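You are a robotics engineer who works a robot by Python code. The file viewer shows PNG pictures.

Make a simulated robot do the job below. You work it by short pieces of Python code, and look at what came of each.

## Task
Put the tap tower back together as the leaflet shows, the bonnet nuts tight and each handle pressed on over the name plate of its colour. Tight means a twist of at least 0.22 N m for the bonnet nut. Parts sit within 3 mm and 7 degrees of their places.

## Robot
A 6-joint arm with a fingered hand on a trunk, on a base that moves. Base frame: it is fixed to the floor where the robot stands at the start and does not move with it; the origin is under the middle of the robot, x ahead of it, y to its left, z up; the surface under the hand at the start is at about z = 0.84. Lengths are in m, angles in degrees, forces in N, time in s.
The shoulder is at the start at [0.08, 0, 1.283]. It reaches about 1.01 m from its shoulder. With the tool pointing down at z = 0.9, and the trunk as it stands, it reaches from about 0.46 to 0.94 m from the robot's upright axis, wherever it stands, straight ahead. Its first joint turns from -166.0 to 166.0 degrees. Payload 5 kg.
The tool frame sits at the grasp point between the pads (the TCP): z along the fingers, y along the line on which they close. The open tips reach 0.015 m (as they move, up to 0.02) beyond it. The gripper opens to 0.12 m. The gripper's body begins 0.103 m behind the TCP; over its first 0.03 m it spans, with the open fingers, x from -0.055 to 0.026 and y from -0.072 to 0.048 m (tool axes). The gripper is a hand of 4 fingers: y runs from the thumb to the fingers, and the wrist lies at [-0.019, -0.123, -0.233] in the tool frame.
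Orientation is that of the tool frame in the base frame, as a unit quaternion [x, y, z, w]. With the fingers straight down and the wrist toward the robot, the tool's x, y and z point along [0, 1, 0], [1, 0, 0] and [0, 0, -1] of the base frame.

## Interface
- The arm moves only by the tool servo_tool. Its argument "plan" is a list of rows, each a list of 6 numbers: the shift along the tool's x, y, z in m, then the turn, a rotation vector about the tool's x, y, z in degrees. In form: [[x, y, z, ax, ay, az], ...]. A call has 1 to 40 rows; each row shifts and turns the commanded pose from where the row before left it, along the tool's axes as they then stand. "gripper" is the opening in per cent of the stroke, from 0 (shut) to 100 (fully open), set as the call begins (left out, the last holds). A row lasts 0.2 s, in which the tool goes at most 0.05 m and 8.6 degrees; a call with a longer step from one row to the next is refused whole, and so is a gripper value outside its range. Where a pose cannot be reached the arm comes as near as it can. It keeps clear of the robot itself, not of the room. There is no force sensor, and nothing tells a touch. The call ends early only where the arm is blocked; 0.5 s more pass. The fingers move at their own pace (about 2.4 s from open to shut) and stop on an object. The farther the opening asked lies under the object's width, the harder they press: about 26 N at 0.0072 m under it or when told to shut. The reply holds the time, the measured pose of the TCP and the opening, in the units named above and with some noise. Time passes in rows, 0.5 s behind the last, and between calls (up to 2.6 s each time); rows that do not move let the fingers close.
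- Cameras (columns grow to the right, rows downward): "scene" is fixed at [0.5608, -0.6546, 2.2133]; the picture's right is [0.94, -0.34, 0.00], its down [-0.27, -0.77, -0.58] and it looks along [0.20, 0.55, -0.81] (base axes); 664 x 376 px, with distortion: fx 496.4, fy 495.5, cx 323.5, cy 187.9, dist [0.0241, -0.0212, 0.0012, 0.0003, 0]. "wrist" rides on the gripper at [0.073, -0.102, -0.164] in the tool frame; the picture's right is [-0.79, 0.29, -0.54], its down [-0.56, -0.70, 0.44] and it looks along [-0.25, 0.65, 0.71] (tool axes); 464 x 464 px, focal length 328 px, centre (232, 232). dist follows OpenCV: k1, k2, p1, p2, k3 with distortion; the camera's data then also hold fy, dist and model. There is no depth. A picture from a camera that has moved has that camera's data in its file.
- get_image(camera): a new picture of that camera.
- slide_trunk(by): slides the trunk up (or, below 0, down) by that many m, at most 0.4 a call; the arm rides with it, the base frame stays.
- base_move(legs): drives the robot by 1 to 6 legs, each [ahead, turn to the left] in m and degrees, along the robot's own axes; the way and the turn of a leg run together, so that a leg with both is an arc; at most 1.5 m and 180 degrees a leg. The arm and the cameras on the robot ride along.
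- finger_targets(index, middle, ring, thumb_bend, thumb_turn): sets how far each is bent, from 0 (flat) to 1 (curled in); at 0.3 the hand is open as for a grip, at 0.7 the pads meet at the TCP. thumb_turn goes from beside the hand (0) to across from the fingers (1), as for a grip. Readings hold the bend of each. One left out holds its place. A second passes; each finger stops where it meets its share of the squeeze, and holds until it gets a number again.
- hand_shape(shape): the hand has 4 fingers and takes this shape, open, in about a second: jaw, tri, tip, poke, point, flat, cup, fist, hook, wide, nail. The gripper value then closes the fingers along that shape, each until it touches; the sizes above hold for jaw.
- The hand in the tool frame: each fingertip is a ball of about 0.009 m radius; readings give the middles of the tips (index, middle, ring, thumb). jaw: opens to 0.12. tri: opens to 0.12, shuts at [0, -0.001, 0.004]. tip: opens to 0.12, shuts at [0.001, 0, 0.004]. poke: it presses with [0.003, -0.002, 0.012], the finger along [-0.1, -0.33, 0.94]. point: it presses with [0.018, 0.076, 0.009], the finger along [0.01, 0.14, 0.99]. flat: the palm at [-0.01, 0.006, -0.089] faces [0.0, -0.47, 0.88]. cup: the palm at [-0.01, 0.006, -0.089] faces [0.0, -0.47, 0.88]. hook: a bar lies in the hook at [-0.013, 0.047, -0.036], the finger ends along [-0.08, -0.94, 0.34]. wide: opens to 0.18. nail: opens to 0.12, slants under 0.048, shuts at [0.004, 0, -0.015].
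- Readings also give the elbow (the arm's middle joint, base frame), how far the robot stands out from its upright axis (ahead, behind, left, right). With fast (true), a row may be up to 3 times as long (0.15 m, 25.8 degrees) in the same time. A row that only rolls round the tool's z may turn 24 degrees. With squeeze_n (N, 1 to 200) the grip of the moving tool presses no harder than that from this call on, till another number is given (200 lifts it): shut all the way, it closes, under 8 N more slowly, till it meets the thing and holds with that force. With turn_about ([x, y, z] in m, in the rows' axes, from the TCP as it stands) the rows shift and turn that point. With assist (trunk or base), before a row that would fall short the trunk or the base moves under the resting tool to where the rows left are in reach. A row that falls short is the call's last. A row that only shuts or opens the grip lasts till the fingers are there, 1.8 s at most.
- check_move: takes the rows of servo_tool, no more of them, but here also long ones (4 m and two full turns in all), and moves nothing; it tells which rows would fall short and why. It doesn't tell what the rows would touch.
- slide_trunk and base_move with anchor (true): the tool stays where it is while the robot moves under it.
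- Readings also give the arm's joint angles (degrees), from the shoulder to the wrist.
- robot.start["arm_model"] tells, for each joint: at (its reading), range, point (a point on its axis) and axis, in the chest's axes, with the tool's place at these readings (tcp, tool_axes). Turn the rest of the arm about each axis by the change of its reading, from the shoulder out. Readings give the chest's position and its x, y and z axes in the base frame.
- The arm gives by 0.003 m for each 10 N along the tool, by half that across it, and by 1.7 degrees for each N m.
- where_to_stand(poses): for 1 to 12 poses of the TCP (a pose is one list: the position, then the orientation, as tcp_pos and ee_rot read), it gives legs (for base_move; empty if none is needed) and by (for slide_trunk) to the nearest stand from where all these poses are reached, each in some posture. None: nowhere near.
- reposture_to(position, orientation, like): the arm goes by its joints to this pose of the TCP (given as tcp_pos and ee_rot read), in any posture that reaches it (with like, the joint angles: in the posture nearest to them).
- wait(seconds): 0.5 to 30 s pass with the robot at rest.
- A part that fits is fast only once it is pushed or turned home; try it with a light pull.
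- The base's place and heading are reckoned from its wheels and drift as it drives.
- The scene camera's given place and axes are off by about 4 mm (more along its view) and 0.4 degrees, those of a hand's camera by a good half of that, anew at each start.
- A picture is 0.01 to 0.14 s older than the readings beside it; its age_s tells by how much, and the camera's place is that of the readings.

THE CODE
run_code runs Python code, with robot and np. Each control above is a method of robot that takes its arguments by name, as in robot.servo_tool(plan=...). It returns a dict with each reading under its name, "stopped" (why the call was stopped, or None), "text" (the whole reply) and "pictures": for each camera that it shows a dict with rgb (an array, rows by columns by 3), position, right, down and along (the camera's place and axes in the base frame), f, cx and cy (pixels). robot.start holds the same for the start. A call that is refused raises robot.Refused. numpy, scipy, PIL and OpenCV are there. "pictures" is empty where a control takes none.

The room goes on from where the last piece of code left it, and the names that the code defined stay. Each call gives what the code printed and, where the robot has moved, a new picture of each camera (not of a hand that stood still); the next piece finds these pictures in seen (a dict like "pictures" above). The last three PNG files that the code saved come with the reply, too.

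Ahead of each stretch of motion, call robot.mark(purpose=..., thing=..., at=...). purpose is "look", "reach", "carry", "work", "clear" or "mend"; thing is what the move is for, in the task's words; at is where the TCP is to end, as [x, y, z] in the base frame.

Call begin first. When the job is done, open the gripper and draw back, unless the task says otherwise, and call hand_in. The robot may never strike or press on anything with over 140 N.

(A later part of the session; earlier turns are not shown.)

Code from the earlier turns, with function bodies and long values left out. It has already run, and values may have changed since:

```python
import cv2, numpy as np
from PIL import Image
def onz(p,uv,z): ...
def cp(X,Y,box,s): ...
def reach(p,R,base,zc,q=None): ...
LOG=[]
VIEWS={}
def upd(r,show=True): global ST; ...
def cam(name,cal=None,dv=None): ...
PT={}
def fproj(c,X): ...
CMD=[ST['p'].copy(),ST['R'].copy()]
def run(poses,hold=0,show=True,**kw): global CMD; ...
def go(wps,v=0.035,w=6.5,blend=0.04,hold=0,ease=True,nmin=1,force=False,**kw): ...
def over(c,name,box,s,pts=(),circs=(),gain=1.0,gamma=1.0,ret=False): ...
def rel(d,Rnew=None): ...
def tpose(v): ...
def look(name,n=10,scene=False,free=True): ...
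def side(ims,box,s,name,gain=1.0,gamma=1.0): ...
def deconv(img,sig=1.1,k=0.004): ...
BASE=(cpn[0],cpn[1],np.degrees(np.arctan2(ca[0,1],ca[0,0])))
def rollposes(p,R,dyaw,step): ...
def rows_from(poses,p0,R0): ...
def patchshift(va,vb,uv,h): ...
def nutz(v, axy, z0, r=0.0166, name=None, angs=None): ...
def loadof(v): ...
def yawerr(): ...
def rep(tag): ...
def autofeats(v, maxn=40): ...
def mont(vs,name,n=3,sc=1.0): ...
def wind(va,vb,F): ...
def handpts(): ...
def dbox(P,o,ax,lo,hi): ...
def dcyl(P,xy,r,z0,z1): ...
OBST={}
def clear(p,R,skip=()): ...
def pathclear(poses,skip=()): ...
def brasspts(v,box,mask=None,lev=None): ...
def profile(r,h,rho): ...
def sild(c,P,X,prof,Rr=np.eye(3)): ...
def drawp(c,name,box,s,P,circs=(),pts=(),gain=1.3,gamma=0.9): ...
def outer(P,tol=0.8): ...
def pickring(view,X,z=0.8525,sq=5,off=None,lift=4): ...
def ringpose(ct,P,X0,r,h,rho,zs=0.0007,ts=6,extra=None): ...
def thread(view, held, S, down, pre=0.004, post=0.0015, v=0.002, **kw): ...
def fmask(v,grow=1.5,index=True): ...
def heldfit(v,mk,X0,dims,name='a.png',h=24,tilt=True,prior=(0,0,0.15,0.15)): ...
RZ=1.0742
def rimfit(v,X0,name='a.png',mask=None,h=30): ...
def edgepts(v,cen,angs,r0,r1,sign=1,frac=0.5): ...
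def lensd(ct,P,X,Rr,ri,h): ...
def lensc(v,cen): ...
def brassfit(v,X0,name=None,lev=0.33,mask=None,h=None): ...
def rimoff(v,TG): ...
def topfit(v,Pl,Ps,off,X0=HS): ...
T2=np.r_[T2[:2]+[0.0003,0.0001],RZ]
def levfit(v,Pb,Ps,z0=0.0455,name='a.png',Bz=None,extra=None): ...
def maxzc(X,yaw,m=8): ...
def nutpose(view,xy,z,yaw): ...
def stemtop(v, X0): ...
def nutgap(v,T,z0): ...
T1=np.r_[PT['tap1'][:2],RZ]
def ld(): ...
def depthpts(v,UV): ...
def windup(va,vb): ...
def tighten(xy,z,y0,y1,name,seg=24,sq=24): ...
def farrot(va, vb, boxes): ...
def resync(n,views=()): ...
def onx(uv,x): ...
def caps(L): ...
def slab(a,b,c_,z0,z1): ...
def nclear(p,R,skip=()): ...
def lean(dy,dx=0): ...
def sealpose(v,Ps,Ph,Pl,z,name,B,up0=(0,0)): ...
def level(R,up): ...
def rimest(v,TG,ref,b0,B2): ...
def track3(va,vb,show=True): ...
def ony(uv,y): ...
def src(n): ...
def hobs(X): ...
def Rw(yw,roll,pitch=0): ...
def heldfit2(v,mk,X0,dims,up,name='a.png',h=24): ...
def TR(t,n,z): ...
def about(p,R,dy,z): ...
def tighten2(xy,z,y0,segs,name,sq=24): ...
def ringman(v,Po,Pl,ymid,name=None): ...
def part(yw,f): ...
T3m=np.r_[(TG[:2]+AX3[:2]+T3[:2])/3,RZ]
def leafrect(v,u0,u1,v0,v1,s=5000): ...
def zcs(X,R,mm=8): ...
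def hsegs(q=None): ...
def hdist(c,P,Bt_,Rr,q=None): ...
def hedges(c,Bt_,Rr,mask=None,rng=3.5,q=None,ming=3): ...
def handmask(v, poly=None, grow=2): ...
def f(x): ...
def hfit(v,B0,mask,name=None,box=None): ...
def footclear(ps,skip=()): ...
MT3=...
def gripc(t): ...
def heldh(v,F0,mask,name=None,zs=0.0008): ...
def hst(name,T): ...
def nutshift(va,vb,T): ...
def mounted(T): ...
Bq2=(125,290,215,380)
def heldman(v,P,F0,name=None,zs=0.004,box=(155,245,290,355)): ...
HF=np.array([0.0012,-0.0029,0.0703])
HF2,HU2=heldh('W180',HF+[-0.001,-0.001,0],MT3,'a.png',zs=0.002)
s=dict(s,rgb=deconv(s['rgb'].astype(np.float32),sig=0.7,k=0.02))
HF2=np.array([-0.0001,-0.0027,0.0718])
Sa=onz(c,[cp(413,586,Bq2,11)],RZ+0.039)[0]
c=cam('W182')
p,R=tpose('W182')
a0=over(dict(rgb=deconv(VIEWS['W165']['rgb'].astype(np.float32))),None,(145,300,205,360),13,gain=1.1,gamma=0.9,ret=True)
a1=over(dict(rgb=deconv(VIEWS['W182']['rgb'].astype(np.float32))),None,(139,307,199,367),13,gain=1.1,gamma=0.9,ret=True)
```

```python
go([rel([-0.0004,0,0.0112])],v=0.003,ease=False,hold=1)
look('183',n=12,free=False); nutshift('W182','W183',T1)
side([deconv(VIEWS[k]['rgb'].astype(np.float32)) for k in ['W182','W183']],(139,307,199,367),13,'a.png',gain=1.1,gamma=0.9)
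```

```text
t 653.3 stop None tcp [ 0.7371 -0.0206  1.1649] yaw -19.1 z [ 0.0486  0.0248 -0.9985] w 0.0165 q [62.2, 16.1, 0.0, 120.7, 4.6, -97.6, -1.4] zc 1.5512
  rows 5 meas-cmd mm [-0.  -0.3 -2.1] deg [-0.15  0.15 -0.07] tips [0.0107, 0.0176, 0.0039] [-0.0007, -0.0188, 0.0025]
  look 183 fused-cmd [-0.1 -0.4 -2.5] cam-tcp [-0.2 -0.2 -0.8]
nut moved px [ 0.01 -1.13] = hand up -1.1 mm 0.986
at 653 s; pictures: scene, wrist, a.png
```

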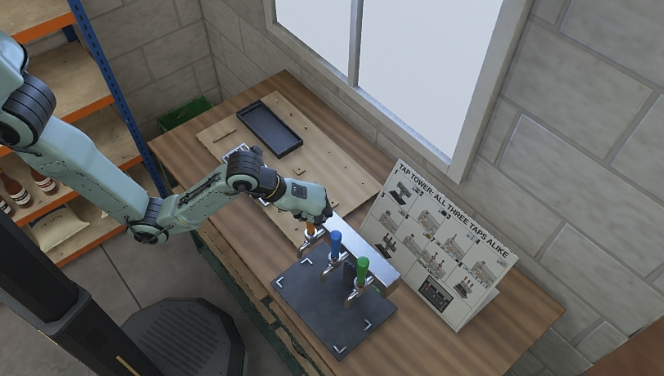

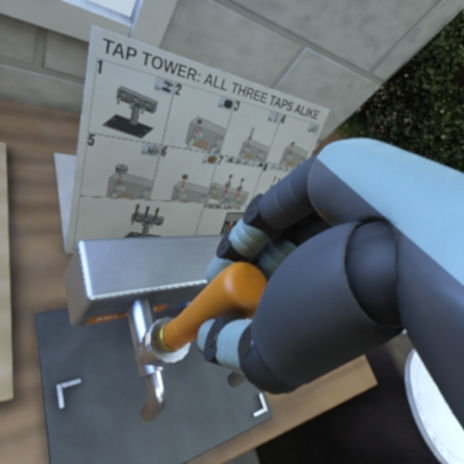

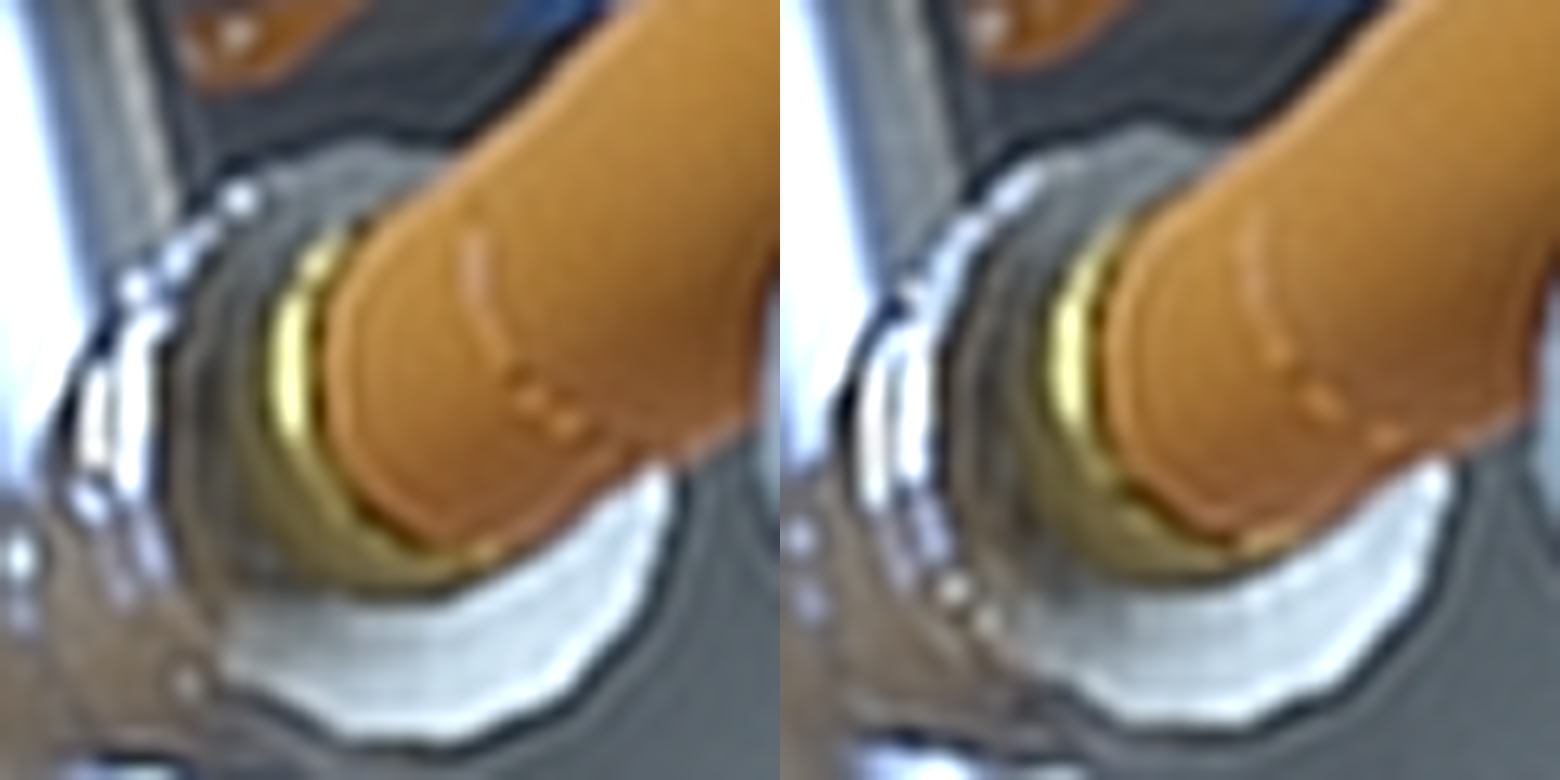

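```python
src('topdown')
G=(PT['grFL']+PT['grBR'])/2; print({k:PT[k] for k in PT if k[:2] in('gr','tr','Lf','Lb','st')})
out=[]
for k in VIEWS:
    if k[0]!='W' or 'st' not in VIEWS[k]: continue
    try: c=cam(k)
    except Exception: continue
    d=G-c['position']
    if d@c['along']<0.05: continue
    u=fproj(c,G)[0]
    if 10<u[0]<454 and 10<u[1]<454: out.append((round(float(np.linalg.norm(d)),2),k,u.round().tolist()))
print(sorted(out)[:25])
```

```text
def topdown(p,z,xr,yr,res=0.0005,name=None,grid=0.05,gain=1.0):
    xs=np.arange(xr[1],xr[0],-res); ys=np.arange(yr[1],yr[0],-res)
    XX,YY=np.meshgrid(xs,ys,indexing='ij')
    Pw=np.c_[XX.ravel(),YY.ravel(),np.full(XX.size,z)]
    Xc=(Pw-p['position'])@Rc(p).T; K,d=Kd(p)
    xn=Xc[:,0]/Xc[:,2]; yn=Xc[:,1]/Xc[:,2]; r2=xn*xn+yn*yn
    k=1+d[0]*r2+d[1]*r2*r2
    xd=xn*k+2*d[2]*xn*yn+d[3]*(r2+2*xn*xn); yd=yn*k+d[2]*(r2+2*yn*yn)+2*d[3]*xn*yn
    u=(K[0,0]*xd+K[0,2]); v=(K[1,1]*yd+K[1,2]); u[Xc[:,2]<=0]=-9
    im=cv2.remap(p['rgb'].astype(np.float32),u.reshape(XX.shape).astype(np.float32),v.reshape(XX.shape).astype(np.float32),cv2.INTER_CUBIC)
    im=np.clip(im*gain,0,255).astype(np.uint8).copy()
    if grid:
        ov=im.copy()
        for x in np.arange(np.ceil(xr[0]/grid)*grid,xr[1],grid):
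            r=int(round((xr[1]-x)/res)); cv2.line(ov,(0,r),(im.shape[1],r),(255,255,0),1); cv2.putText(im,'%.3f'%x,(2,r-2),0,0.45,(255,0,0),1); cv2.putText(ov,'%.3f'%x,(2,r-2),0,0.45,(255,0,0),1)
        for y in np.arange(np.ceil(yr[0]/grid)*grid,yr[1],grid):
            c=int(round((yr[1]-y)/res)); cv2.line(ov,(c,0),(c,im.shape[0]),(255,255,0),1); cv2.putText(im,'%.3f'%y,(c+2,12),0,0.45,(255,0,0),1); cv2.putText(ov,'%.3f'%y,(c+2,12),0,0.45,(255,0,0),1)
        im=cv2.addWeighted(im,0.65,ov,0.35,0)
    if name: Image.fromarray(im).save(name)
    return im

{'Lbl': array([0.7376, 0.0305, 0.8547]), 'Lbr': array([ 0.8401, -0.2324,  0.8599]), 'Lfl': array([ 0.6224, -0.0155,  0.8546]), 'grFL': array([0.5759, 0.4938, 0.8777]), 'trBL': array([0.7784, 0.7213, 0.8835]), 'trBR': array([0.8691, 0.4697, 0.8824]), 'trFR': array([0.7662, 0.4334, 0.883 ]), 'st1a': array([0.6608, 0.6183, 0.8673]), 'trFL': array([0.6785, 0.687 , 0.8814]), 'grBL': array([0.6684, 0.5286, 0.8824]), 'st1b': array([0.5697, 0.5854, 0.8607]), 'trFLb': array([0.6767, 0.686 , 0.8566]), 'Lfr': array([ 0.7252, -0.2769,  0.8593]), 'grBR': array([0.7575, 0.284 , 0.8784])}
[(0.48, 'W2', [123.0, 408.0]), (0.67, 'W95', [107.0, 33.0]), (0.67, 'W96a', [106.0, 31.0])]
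at 653 s; pictures: none, as the robot has not moved
```

```python
Image.fromarray(np.clip(deconv(VIEWS['W2']['rgb'].astype(np.float32))*1.3,0,255).astype(np.uint8)).resize((1392,1392),Image.CUBIC if hasattr(Image,'CUBIC') else Image.BICUBIC).crop((0,700,900,1392)).save('a.png')
s=cam('S177'); s=dict(s,rgb=deconv(s['rgb'].astype(np.float32),sig=0.7,k=0.02))
over(s,'b.png',(212,135,297,215),13,gain=1.0)
ims=[np.clip(deconv(VIEWS[k]['rgb'].astype(np.float32))*1.3,0,255).astype(np.uint8) for k in ('W95','W142','W1','W3')]
Image.fromarray(np.vstack([np.hstack(ims[:2]),np.hstack(ims[2:])])).resize((1392,1392),Image.BICUBIC).save('c.png')
```

```text
at 653 s; pictures: a.png, b.png, c.png
```

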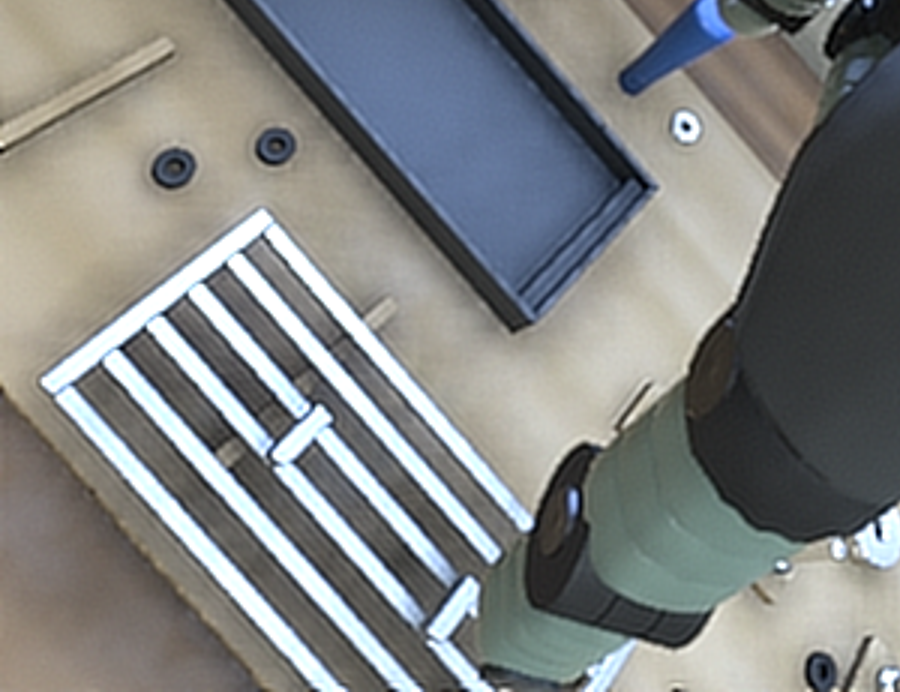

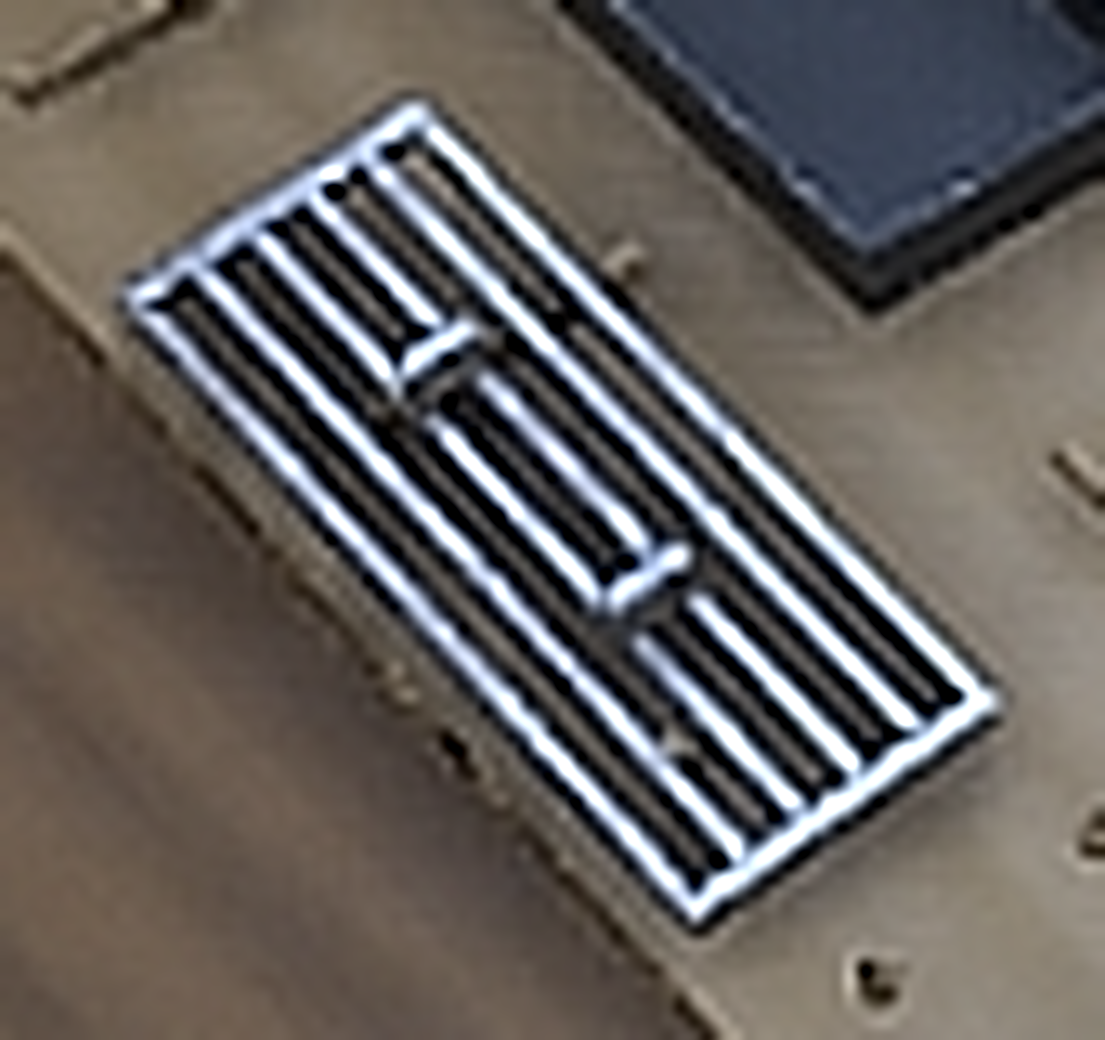

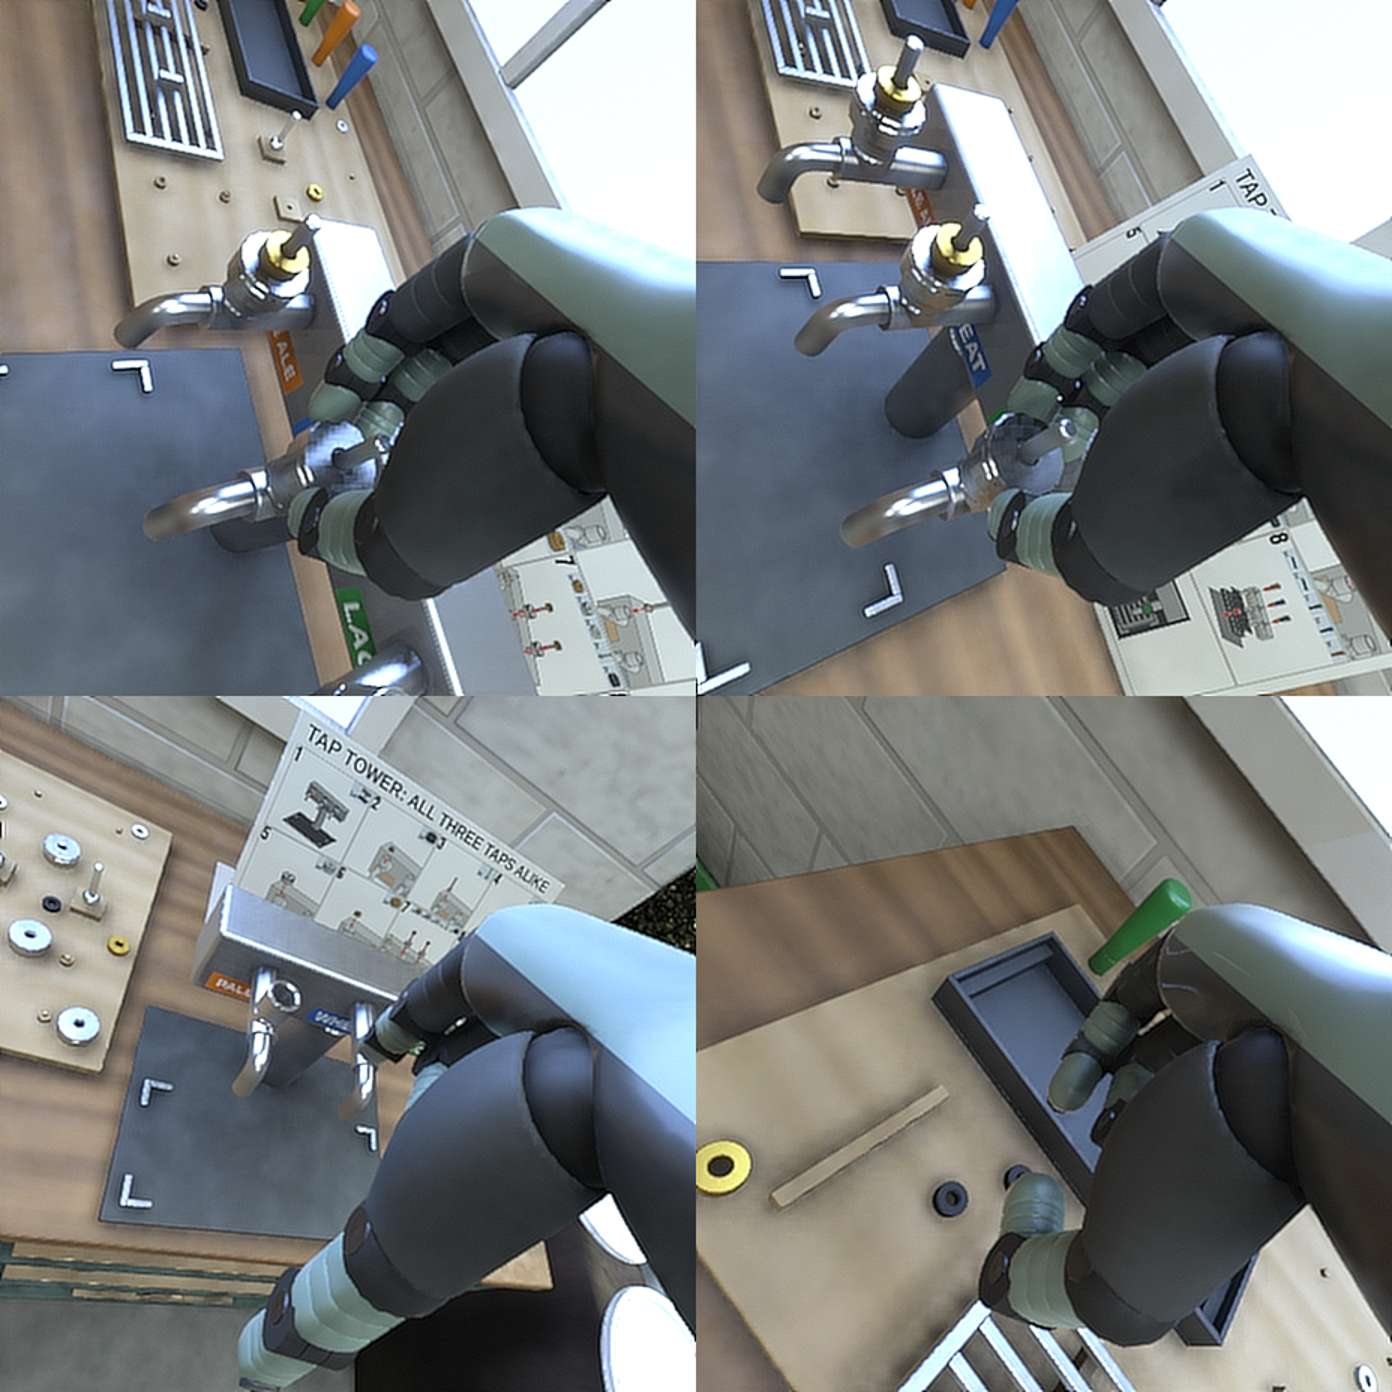

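```python
Uv=np.r_[(T3m-T1)[:2],0]; print(np.linalg.norm(Uv)); Uv/=np.linalg.norm(Uv); Fv=np.array([-Uv[1],Uv[0],0]); O2=np.r_[((T1+T2+T3m)/3)[:2],0]; print(Uv,Fv,O2,np.degrees(np.arctan2(Fv[1],Fv[0])))
def TW(u,f,z): return O2+Uv*u+Fv*f+[0,0,z]
def rect(v,O,ax,ay,xr,yr,s=10000,gain=1.2,grid=0.005,dec=True):
    c=cam(v) if isinstance(v,str) else v; X,Y=np.meshgrid(np.arange(xr[0],xr[1],1/s),np.arange(yr[1],yr[0],-1/s)); P=O+X[...,None]*ax+Y[...,None]*ay
    uv=fproj(c,P.reshape(-1,3)).reshape(*X.shape,2).astype(np.float32); g=c['rgb'].astype(np.float32)
    if dec: g=deconv(g) if g.shape[1]==464 else deconv(g,sig=0.7,k=0.02)
    im=np.clip(cv2.remap(g,uv[...,0],uv[...,1],cv2.INTER_CUBIC)*gain,0,255).astype(np.uint8).copy()
    if grid:
        for x in np.arange(np.ceil(xr[0]/grid-1e-6)*grid,xr[1],grid):
            for y in np.arange(np.ceil(yr[0]/grid-1e-6)*grid,yr[1],grid):
                big=abs(x/0.01-round(x/0.01))<1e-3 and abs(y/0.01-round(y/0.01))<1e-3
                cv2.circle(im,(int(round((x-xr[0])*s)),int(round((yr[1]-y)*s))),2 if big else 1,(255,0,0) if big else (255,255,0),-1)
    if isinstance(v,str): cv2.putText(im,'%s %.3f %.3f'%(v,xr[0],yr[1]),(3,14),0,0.45,(0,255,0),1)
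    return im
def rowof(vs,xr,yr,z,s=8000): return np.hstack([rect(v,TW(0,0,z),Uv,Fv,xr,yr,s=s) for v in vs])
for z,nm in ((0.852,'a.png'),):
    Image.fromarray(np.vstack([rowof(['W180','W183','W142','W95'],(-0.155,-0.105),(-0.02,0.03),z),rowof(['W158','W155','W142','W149'],(0.105,0.155),(-0.02,0.03),z),rowof(['W158','W155','W142','W149'],(0.105,0.155),(-0.12,-0.07),z)])).save(nm)
```

```text
0.18951989987556986
[ 0.365 -0.931  0.   ] [0.931 0.365 0.   ] [ 0.7735 -0.1064  0.    ] 21.406164589938758
at 653 s; pictures: a.png
```

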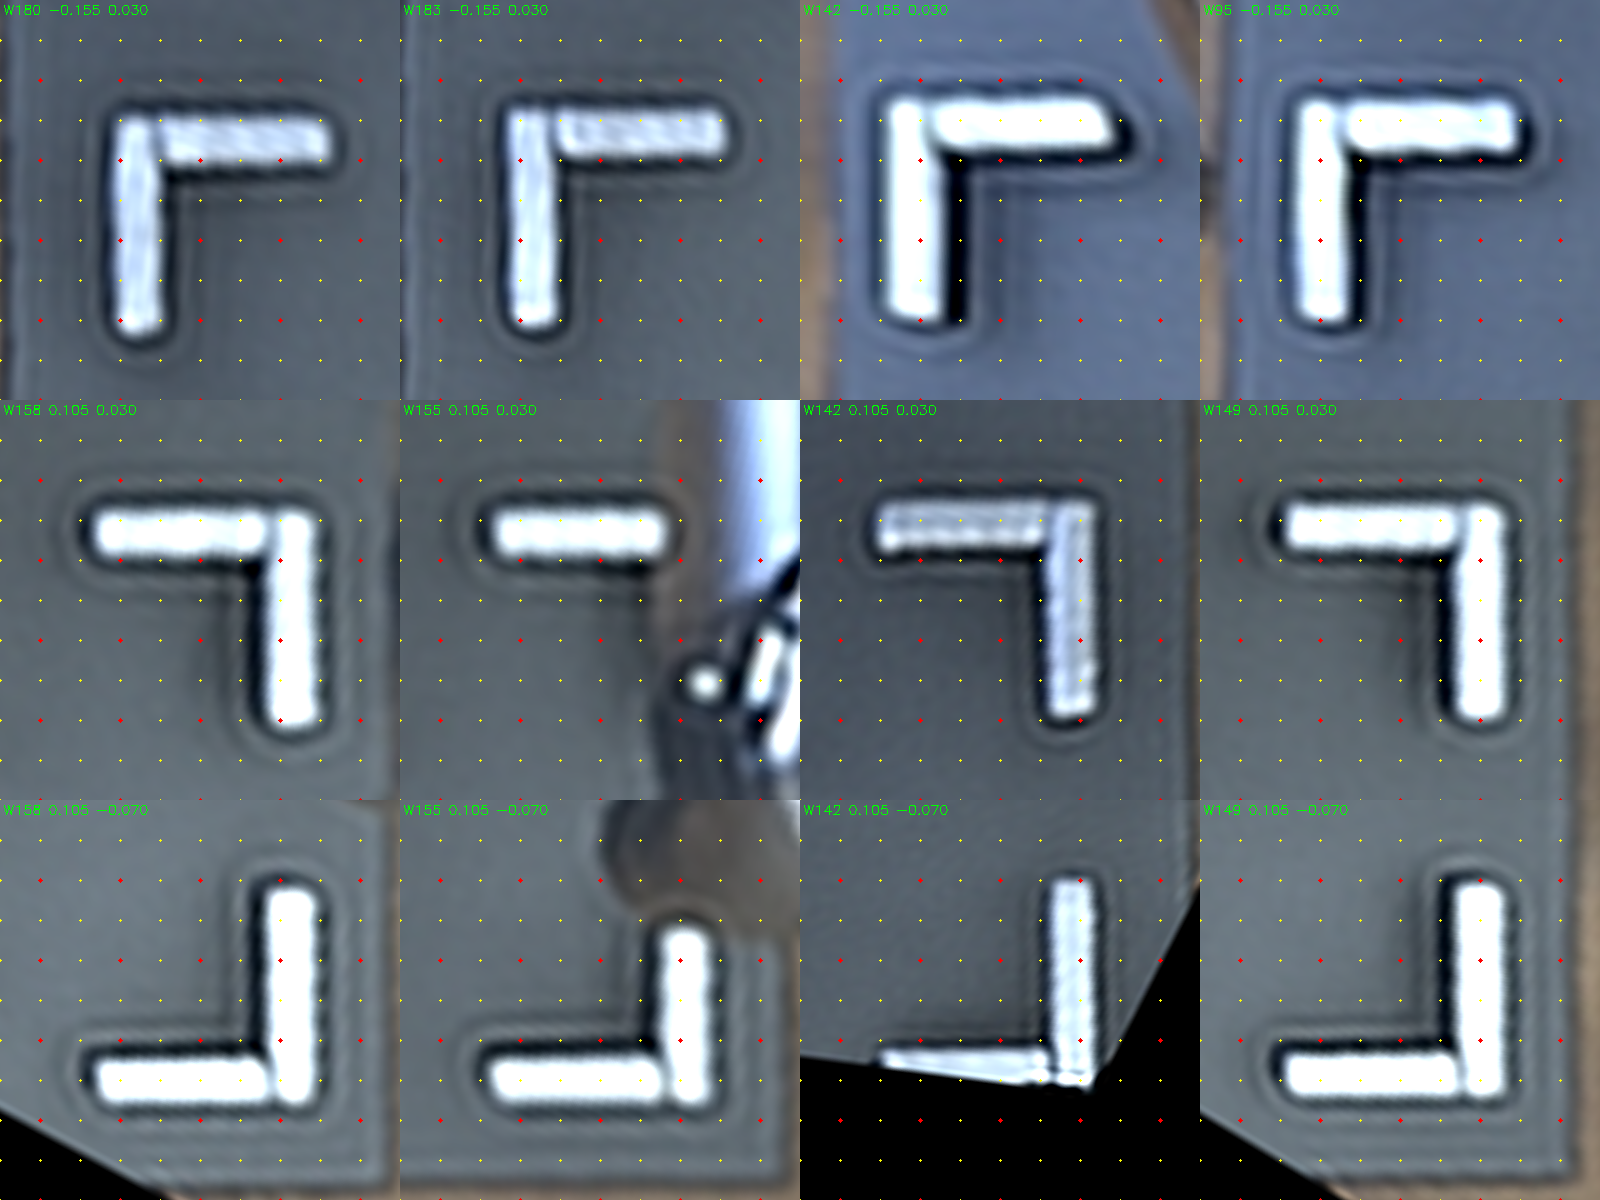

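```python
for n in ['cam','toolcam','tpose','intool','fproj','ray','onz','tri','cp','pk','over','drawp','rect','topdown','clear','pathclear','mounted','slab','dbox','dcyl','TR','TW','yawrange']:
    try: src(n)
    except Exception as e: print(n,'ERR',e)
print(list(VIEWS.keys())[-40:])
from PIL import Image
Image.fromarray(np.clip(VIEWS['W127']['rgb'],0,255).astype(np.uint8)).resize((928,928),Image.LANCZOS).save('a.png')
Image.fromarray(np.clip(VIEWS['S177']['rgb'],0,255).astype(np.uint8)).resize((1328,752),Image.LANCZOS).save('b.png')
```

```text
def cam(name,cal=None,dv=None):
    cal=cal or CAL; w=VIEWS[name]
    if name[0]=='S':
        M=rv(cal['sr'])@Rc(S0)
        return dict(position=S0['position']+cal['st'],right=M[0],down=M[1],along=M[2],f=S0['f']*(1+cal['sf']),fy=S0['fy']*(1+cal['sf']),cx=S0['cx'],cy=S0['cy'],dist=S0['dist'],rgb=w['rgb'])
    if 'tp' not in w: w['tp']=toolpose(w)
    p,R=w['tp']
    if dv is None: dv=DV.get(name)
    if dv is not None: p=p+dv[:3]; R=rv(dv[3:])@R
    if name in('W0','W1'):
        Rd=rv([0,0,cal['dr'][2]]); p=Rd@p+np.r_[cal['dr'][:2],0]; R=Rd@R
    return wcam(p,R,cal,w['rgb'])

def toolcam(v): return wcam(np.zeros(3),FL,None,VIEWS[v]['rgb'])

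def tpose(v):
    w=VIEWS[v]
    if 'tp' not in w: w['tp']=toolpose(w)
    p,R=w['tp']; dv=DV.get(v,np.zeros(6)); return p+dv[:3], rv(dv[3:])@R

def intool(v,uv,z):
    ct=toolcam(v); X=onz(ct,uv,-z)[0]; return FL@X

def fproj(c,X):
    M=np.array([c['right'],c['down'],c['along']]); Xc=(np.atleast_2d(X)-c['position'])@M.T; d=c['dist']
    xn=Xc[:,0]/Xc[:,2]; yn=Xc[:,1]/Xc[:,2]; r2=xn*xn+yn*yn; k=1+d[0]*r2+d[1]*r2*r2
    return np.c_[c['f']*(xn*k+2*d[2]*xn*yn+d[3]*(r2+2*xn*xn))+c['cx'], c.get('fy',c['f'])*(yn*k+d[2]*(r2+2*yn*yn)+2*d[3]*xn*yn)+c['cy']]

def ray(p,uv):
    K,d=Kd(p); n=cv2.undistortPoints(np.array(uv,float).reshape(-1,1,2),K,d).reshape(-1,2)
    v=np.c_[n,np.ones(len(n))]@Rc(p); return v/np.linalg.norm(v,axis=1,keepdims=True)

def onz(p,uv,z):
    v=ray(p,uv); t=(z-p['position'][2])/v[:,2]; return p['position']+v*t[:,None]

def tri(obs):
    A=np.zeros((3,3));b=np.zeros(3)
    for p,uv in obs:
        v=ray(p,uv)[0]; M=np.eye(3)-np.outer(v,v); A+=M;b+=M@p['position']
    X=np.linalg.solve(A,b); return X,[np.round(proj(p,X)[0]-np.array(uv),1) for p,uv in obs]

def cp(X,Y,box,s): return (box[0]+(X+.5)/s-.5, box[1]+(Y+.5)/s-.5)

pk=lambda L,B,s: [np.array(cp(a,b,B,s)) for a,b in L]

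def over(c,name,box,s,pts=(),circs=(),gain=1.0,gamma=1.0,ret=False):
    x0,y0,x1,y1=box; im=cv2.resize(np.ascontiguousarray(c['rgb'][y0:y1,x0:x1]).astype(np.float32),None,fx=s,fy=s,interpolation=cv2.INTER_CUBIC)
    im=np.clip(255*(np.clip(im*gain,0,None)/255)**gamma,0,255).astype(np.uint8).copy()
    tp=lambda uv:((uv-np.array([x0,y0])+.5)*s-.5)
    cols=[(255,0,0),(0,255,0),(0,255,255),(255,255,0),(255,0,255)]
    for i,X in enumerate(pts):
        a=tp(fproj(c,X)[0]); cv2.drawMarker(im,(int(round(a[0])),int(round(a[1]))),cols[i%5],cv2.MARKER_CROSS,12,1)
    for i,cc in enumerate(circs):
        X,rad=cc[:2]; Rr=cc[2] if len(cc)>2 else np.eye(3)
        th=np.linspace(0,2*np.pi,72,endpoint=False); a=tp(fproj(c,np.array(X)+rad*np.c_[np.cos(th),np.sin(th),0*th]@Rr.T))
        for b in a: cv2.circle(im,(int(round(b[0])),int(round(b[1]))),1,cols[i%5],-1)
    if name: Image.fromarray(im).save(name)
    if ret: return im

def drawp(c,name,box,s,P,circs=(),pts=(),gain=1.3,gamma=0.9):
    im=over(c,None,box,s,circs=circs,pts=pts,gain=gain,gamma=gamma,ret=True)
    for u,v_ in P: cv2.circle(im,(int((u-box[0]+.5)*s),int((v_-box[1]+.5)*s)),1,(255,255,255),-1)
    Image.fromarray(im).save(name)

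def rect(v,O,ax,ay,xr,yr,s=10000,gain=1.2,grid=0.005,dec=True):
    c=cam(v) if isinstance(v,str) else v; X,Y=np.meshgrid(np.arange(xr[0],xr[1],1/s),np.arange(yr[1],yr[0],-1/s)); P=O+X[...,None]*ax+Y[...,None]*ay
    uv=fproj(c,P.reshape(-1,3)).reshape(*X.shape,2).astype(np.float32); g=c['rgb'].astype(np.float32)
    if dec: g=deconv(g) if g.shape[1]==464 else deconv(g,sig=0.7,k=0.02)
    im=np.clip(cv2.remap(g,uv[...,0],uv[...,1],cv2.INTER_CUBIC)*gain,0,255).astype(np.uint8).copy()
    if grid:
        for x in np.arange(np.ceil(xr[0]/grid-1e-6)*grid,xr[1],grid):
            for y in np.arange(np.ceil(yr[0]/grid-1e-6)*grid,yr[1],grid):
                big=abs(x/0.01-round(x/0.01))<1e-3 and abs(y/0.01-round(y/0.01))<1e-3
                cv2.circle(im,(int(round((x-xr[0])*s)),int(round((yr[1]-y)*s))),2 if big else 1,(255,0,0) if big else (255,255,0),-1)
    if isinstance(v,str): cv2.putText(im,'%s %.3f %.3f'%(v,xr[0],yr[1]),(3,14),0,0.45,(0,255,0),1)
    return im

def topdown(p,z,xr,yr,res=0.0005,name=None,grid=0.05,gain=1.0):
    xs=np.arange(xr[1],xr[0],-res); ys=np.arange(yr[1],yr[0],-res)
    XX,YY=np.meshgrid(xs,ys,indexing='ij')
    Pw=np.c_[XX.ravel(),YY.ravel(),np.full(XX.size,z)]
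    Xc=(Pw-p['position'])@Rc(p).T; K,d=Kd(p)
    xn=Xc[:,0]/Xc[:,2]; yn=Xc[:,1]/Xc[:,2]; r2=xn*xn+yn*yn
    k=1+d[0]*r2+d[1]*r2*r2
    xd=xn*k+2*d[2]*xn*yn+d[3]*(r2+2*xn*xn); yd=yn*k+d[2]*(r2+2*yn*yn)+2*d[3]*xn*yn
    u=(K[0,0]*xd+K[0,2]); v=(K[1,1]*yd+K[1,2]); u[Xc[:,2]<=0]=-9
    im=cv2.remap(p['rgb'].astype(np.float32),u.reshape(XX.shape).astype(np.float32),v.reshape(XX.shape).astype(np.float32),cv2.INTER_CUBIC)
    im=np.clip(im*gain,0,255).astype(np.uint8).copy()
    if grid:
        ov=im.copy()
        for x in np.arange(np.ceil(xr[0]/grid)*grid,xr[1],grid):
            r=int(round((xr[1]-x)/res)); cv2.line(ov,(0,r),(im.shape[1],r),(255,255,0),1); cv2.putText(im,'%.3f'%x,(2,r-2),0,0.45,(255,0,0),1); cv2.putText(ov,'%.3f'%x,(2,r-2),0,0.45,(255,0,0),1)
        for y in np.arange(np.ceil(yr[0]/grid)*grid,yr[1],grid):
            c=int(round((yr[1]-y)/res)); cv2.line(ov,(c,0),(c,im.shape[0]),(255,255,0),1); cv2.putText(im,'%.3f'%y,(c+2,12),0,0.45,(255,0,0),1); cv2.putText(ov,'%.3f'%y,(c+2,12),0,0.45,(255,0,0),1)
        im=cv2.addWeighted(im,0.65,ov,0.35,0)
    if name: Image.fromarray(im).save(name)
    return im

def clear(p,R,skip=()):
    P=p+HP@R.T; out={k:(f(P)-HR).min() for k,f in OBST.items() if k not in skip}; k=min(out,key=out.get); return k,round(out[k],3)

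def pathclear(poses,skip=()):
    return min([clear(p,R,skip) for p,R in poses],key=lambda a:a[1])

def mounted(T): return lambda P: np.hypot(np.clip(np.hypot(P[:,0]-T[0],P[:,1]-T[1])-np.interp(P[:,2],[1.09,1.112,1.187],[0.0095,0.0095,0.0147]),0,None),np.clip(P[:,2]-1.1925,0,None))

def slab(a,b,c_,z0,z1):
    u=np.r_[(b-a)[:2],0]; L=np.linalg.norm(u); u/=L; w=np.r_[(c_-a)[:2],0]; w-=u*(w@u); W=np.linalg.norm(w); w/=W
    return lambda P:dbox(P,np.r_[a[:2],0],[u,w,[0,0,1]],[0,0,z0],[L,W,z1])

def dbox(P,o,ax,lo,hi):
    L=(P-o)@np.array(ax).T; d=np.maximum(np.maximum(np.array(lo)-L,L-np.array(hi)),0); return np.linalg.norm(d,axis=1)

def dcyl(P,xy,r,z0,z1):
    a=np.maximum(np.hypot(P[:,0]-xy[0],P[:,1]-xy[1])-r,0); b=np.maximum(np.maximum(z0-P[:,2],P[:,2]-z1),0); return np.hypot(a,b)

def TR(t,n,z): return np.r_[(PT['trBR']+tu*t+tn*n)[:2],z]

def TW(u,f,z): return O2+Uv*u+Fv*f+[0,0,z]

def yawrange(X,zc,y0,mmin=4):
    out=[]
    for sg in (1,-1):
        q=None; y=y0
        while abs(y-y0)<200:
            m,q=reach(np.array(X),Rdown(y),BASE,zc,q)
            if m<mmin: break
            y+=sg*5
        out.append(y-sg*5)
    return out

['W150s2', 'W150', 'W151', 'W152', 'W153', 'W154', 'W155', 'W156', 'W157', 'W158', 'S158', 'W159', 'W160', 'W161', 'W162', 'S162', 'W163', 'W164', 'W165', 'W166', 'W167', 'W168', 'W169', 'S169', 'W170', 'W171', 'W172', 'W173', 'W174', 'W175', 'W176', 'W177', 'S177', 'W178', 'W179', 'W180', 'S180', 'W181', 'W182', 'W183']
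at 653 s; pictures: a.png, b.png
```

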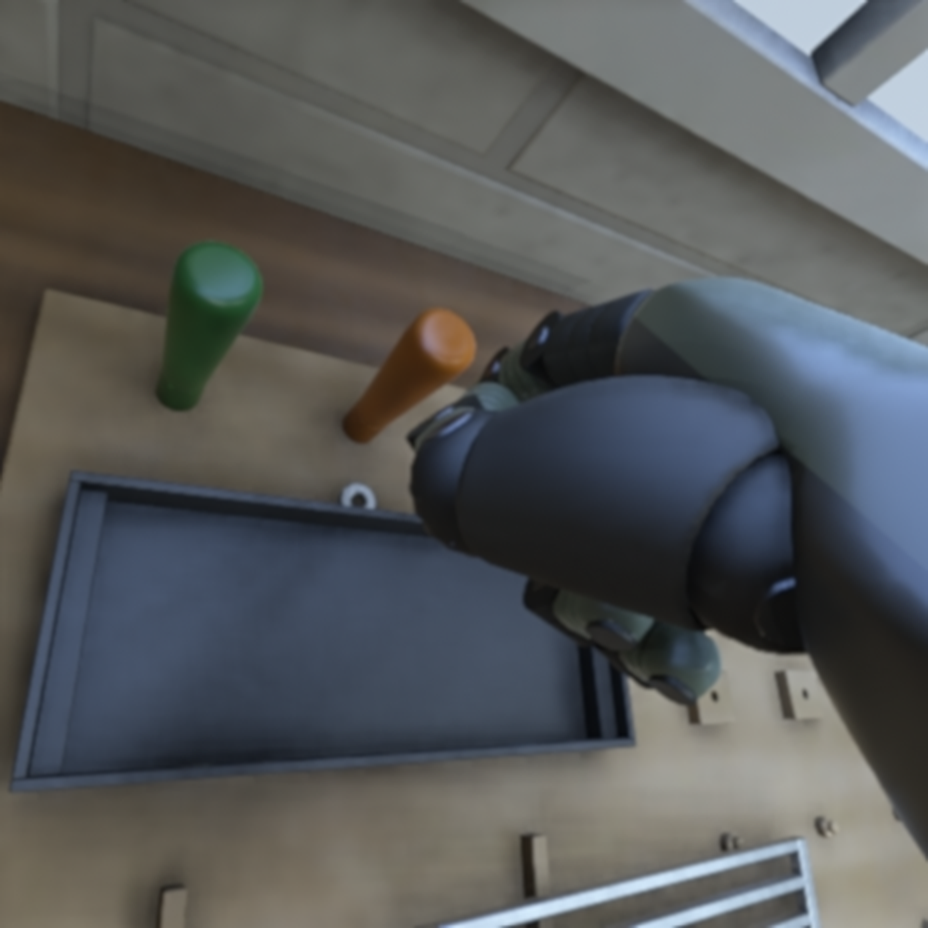

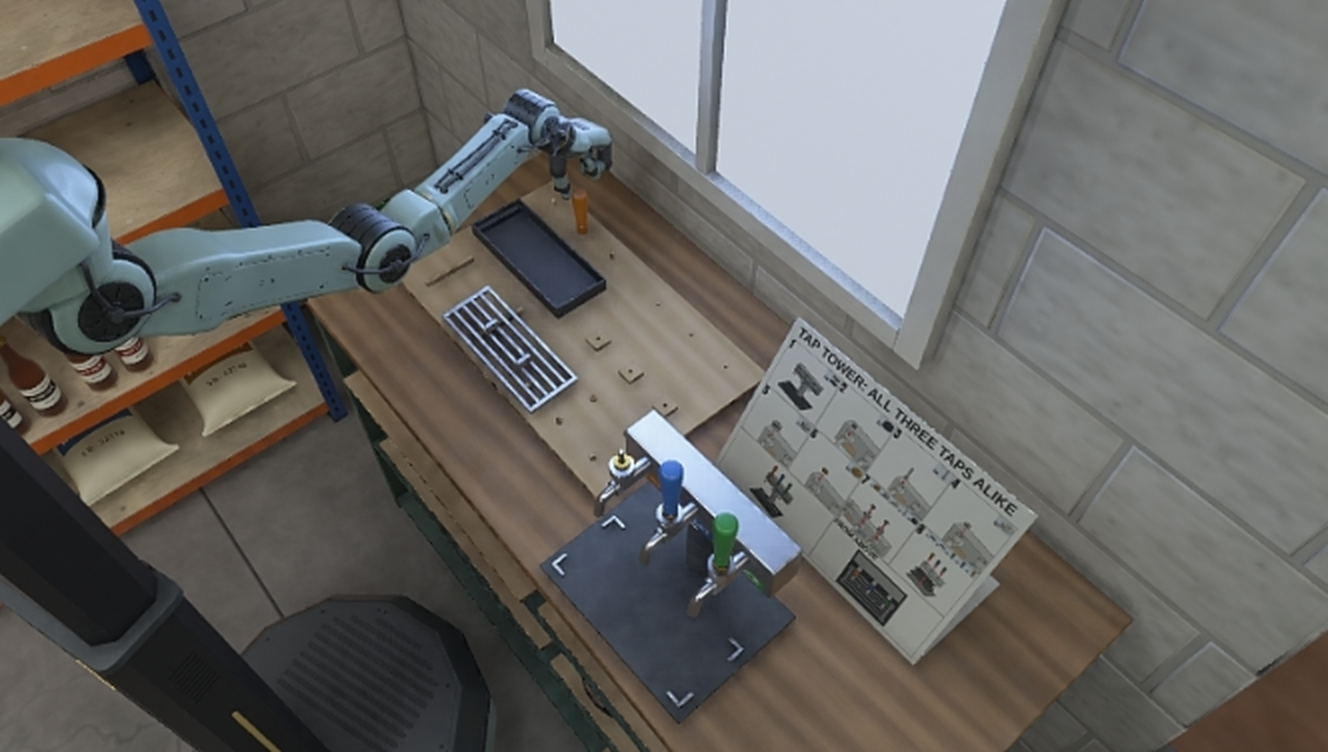

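```python
G=np.array([0.722,0.560,0.874]); D=TW(0.001,-0.0985,0.864)
for nm,X,yw in [('grasp',G,19.8),('lift',G+[0,0,0.06],19.8),('dest',D,21.4),('pre',TW(0,-0.17,0.90),21.4),('mid',TW(-0.3,-0.17,0.92),21.4)]:
    for pt in (-10,-15,-20):
        R=Rw(yw,0,pt); print(nm,pt,zcs(X,R),[int(reach(X,R,BASE,z)[0]) for z in (1.35,1.4,1.45,1.5,1.552)])
seenw={}
for s in LOG:
    if s.get('shape') in('tri','jaw','tip'): seenw[(s['shape'],round(s['grip_width'],3))]=s['fingertips']
for k in sorted(seenw): print(k,seenw[k])
```

```text
grasp -10 (np.float64(1.25), np.float64(1.56)) [43, 51, 58, 66, 62]
grasp -15 (np.float64(1.25), np.float64(1.56)) [47, 54, 61, 70, 62]
grasp -20 (np.float64(1.25), np.float64(1.56)) [46, 53, 61, 70, 62]
lift -10 (np.float64(1.25), np.float64(1.56)) [34, 42, 49, 57, 65]
lift -15 (np.float64(1.25), np.float64(1.56)) [40, 46, 52, 60, 69]
lift -20 (np.float64(1.25), np.float64(1.56)) [40, 45, 52, 59, 69]
dest -10 (np.float64(1.25), np.float64(1.56)) [21, 27, 33, 39, 46]
dest -15 (np.float64(1.25), np.float64(1.56)) [24, 29, 34, 40, 46]
dest -20 (np.float64(1.25), np.float64(1.56)) [26, 31, 35, 40, 46]
pre -10 (np.float64(1.32), np.float64(1.56)) [11, 17, 22, 28, 34]
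pre -15 (np.float64(1.29), np.float64(1.56)) [14, 18, 23, 29, 34]
pre -20 (np.float64(1.25), np.float64(1.56)) [16, 20, 25, 29, 34]
mid -10 (np.float64(1.42), np.float64(1.56)) [0, 6, 13, 21, 30]
mid -15 (np.float64(1.41), np.float64(1.56)) [0, 7, 15, 23, 32]
mid -20 (np.float64(1.4), np.float64(1.56)) [2, 9, 17, 25, 35]
('jaw', 0.12) [[0.0077, 0.0678, 0.004], [-0.0147, 0.0687, 0.0049], [-0.0364, 0.0697, 0.0001], [0.0005, -0.0696, 0.0015]]
('tip', 0.0) [[0.0046, 0.0038, 0.0046], [-0.0115, -0.003, -0.0689], [-0.034, -0.0053, -0.0774], [-0.0012, -0.0085, 0.0028]]
('tip', 0.027) [[0.0004, 0.0245, 0.005], [-0.0109, -0.0033, -0.0544], [-0.0332, -0.0074, -0.0654], [0.0, -0.0246, 0.0042]]
('tip', 0.111) [[0.0007, 0.0636, 0.0056], [-0.0106, -0.0058, -0.0558], [-0.0332, -0.0074, -0.0654], [0.0009, -0.0684, 0.0024]]
('tri', 0.0) [[0.0111, 0.0005, 0.0037], [-0.0112, 0.0038, 0.0045], [-0.033, -0.0074, -0.0737], [-0.0006, -0.007, 0.003]]
('tri', 0.015) [[0.0119, 0.0118, 0.004], [-0.0117, 0.0149, 0.0042], [-0.0325, -0.0056, -0.0783], [0.0012, -0.0191, 0.0029]]
('tri', 0.016) [[0.0119, 0.0118, 0.004], [-0.0108, 0.0155, 0.0044], [-0.0325, -0.0056, -0.0783], [0.0012, -0.0191, 0.0029]]
('tri', 0.017) [[0.0107, 0.0176, 0.0039], [-0.0112, 0.0128, 0.0041], [-0.0327, -0.0047, -0.0773], [-0.0007, -0.0188, 0.0025]]
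('tri', 0.018) [[0.012, 0.0178, 0.004], [-0.0123, 0.0136, 0.0037], [-0.0327, -0.0047, -0.0773], [-0.001, -0.0187, 0.0027]]
('tri', 0.019) [[0.0125, 0.0189, 0.0041], [-0.0123, 0.0136, 0.0037], [-0.0327, -0.0047, -0.0773], [-0.0008, -0.019, 0.0032]]
('tri', 0.02) [[0.0125, 0.0189, 0.0041], [-0.0123, 0.0136, 0.0037], [-0.0335, -0.008, -0.0729], [0.0007, -0.0193, 0.0022]]
('tri', 0.021) [[0.0118, 0.0175, 0.0049], [-0.0116, 0.0211, 0.006], [-0.0325, -0.0046, -0.0781], [-0.0049, -0.0242, 0.0032]]
('tri', 0.022) [[0.0118, 0.0175, 0.0049], [-0.0117, 0.0198, 0.0045], [-0.0325, -0.0046, -0.0781], [-0.002, -0.0244, 0.0032]]
('tri', 0.023) [[0.0121, 0.0201, 0.0038], [-0.0119, 0.0194, 0.0048], [-0.0328, -0.0052, -0.078], [-0.0023, -0.024, 0.0031]]
('tri', 0.024) [[0.0113, 0.0198, 0.0053], [-0.012, 0.02, 0.0034], [-0.0332, -0.0049, -0.0784], [0.0, -0.0241, 0.0027]]
('tri', 0.025) [[0.0122, 0.0191, 0.0041], [-0.0127, 0.0205, 0.005], [-0.0328, -0.0043, -0.078], [-0.0048, -0.0228, 0.0029]]
('tri', 0.026) [[0.0114, 0.0202, 0.0056], [-0.0107, 0.0204, 0.0051], [-0.0326, -0.0082, -0.0678], [0.0002, -0.025, 0.003]]
('tri', 0.027) [[0.0126, 0.02, 0.0049], [-0.0106, 0.0208, 0.0036], [-0.0334, -0.0077, -0.0666], [-0.0003, -0.025, 0.0033]]
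('tri', 0.028) [[0.0115, 0.0223, 0.0043], [-0.0113, 0.0176, 0.0041], [-0.0336, -0.0049, -0.0783], [0.0001, -0.0247, 0.0031]]
('tri', 0.029) [[0.0119, 0.0213, 0.0034], [-0.011, 0.0208, 0.0047], [-0.0338, -0.0077, -0.0687], [0.0, -0.025, 0.0027]]
('tri', 0.03) [[0.0112, 0.0216, 0.0051], [-0.0106, 0.0237, 0.0052], [-0.0327, -0.0082, -0.0657], [0.0001, -0.0285, 0.0044]]
('tri', 0.038) [[0.0111, 0.0261, 0.0039], [-0.0108, 0.0255, 0.0035], [-0.0329, -0.0073, -0.0661], [0.0001, -0.0292, 0.003]]
('tri', 0.046) [[0.011, 0.0317, 0.0054], [-0.0112, 0.0322, 0.005], [-0.034, -0.0084, -0.0657], [-0.0001, -0.0333, 0.0034]]
('tri', 0.047) [[0.0115, 0.0322, 0.0052], [-0.0107, 0.0332, 0.0035], [-0.0335, -0.0081, -0.0659], [-0.0005, -0.034, 0.0035]]
('tri', 0.048) [[0.0111, 0.0333, 0.0056], [-0.0105, 0.0334, 0.0053], [-0.0327, -0.0082, -0.0651], [-0.0002, -0.0355, 0.0037]]
('tri', 0.049) [[0.0115, 0.0322, 0.0052], [-0.0107, 0.0332, 0.0035], [-0.0335, -0.0081, -0.0659], [0.0001, -0.0351, 0.0032]]
('tri', 0.05) [[0.0107, 0.0329, 0.0038], [-0.0111, 0.0328, 0.0041], [-0.0329, -0.0073, -0.0661], [-0.0001, -0.0348, 0.0028]]
('tri', 0.108) [[0.0097, 0.0647, 0.0048], [-0.0109, 0.0618, 0.0049], [-0.0327, -0.0077, -0.065], [0.0018, -0.0672, 0.0025]]
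('tri', 0.109) [[0.011, 0.066, 0.0055], [-0.0118, 0.0611, 0.005], [-0.0331, -0.0076, -0.0654], [0.0008, -0.0664, 0.0032]]
('tri', 0.112) [[0.0107, 0.0653, 0.0047], [-0.0109, 0.0628, 0.0062], [-0.0325, -0.0082, -0.0676], [0.0005, -0.0617, 0.0039]]
('tri', 0.113) [[0.012, 0.0658, 0.0053], [-0.0115, 0.0635, 0.0063], [-0.0327, -0.0082, -0.0651], [0.0008, -0.0686, 0.0029]]
('tri', 0.116) [[0.0108, 0.0682, 0.0039], [-0.0123, 0.0651, 0.005], [-0.0331, -0.0084, -0.0662], [0.0014, -0.0675, 0.0028]]
at 653 s; pictures: none, as the robot has not moved
```

```python
OBST['h1']=mounted(T1)
up=np.array([0.737,-0.019,1.212])
robot.mark(purpose='clear',thing='orange handle',at=up.tolist())
r=run([],hold=1,gripper=40,squeeze_n=200)
print(r['fingertips'])
r=go([(up,CMD[1])],v=0.02)
w=look('184',scene=True)
Image.fromarray(np.clip(w['rgb'],0,255).astype(np.uint8)).resize((928,928),Image.LANCZOS).save('a.png')
```

```text
t 655.0 stop None tcp [ 0.7366 -0.0204  1.1665] yaw -19.1 z [ 0.0514  0.0243 -0.9984] w 0.0498 q [62.2, 16.2, 0.0, 120.8, 4.6, -97.8, -1.3] zc 1.5531
  rows 1 meas-cmd mm [-0.5 -0.1 -0.5] deg [-0.18 -0.01 -0.07] tips [0.011, 0.0331, 0.0038] [0.0001, -0.0334, 0.0035]
[[0.011, 0.0331, 0.0038], [-0.0107, 0.0327, 0.0039], [-0.0325, -0.0075, -0.0664], [0.0001, -0.0334, 0.0035]]
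t 656.3 stop None tcp [ 0.7369 -0.0202  1.2133] yaw -19.1 z [ 0.0542  0.0239 -0.9982] w 0.0498 q [62.2, 20.9, 0.0, 123.5, 4.6, -105.1, -0.7] zc 1.5531
  rows 5 meas-cmd mm [-0.1 -1.2  1.3] deg [-0.21 -0.17 -0.07] tips [0.011, 0.0331, 0.0038] [0.0001, -0.0334, 0.0035]
  look 184 fused-cmd [ 0.1 -0.3  0.3] cam-tcp [ 0.5  0.8 -1. ]
at 656 s; pictures: scene, wrist, a.png
```

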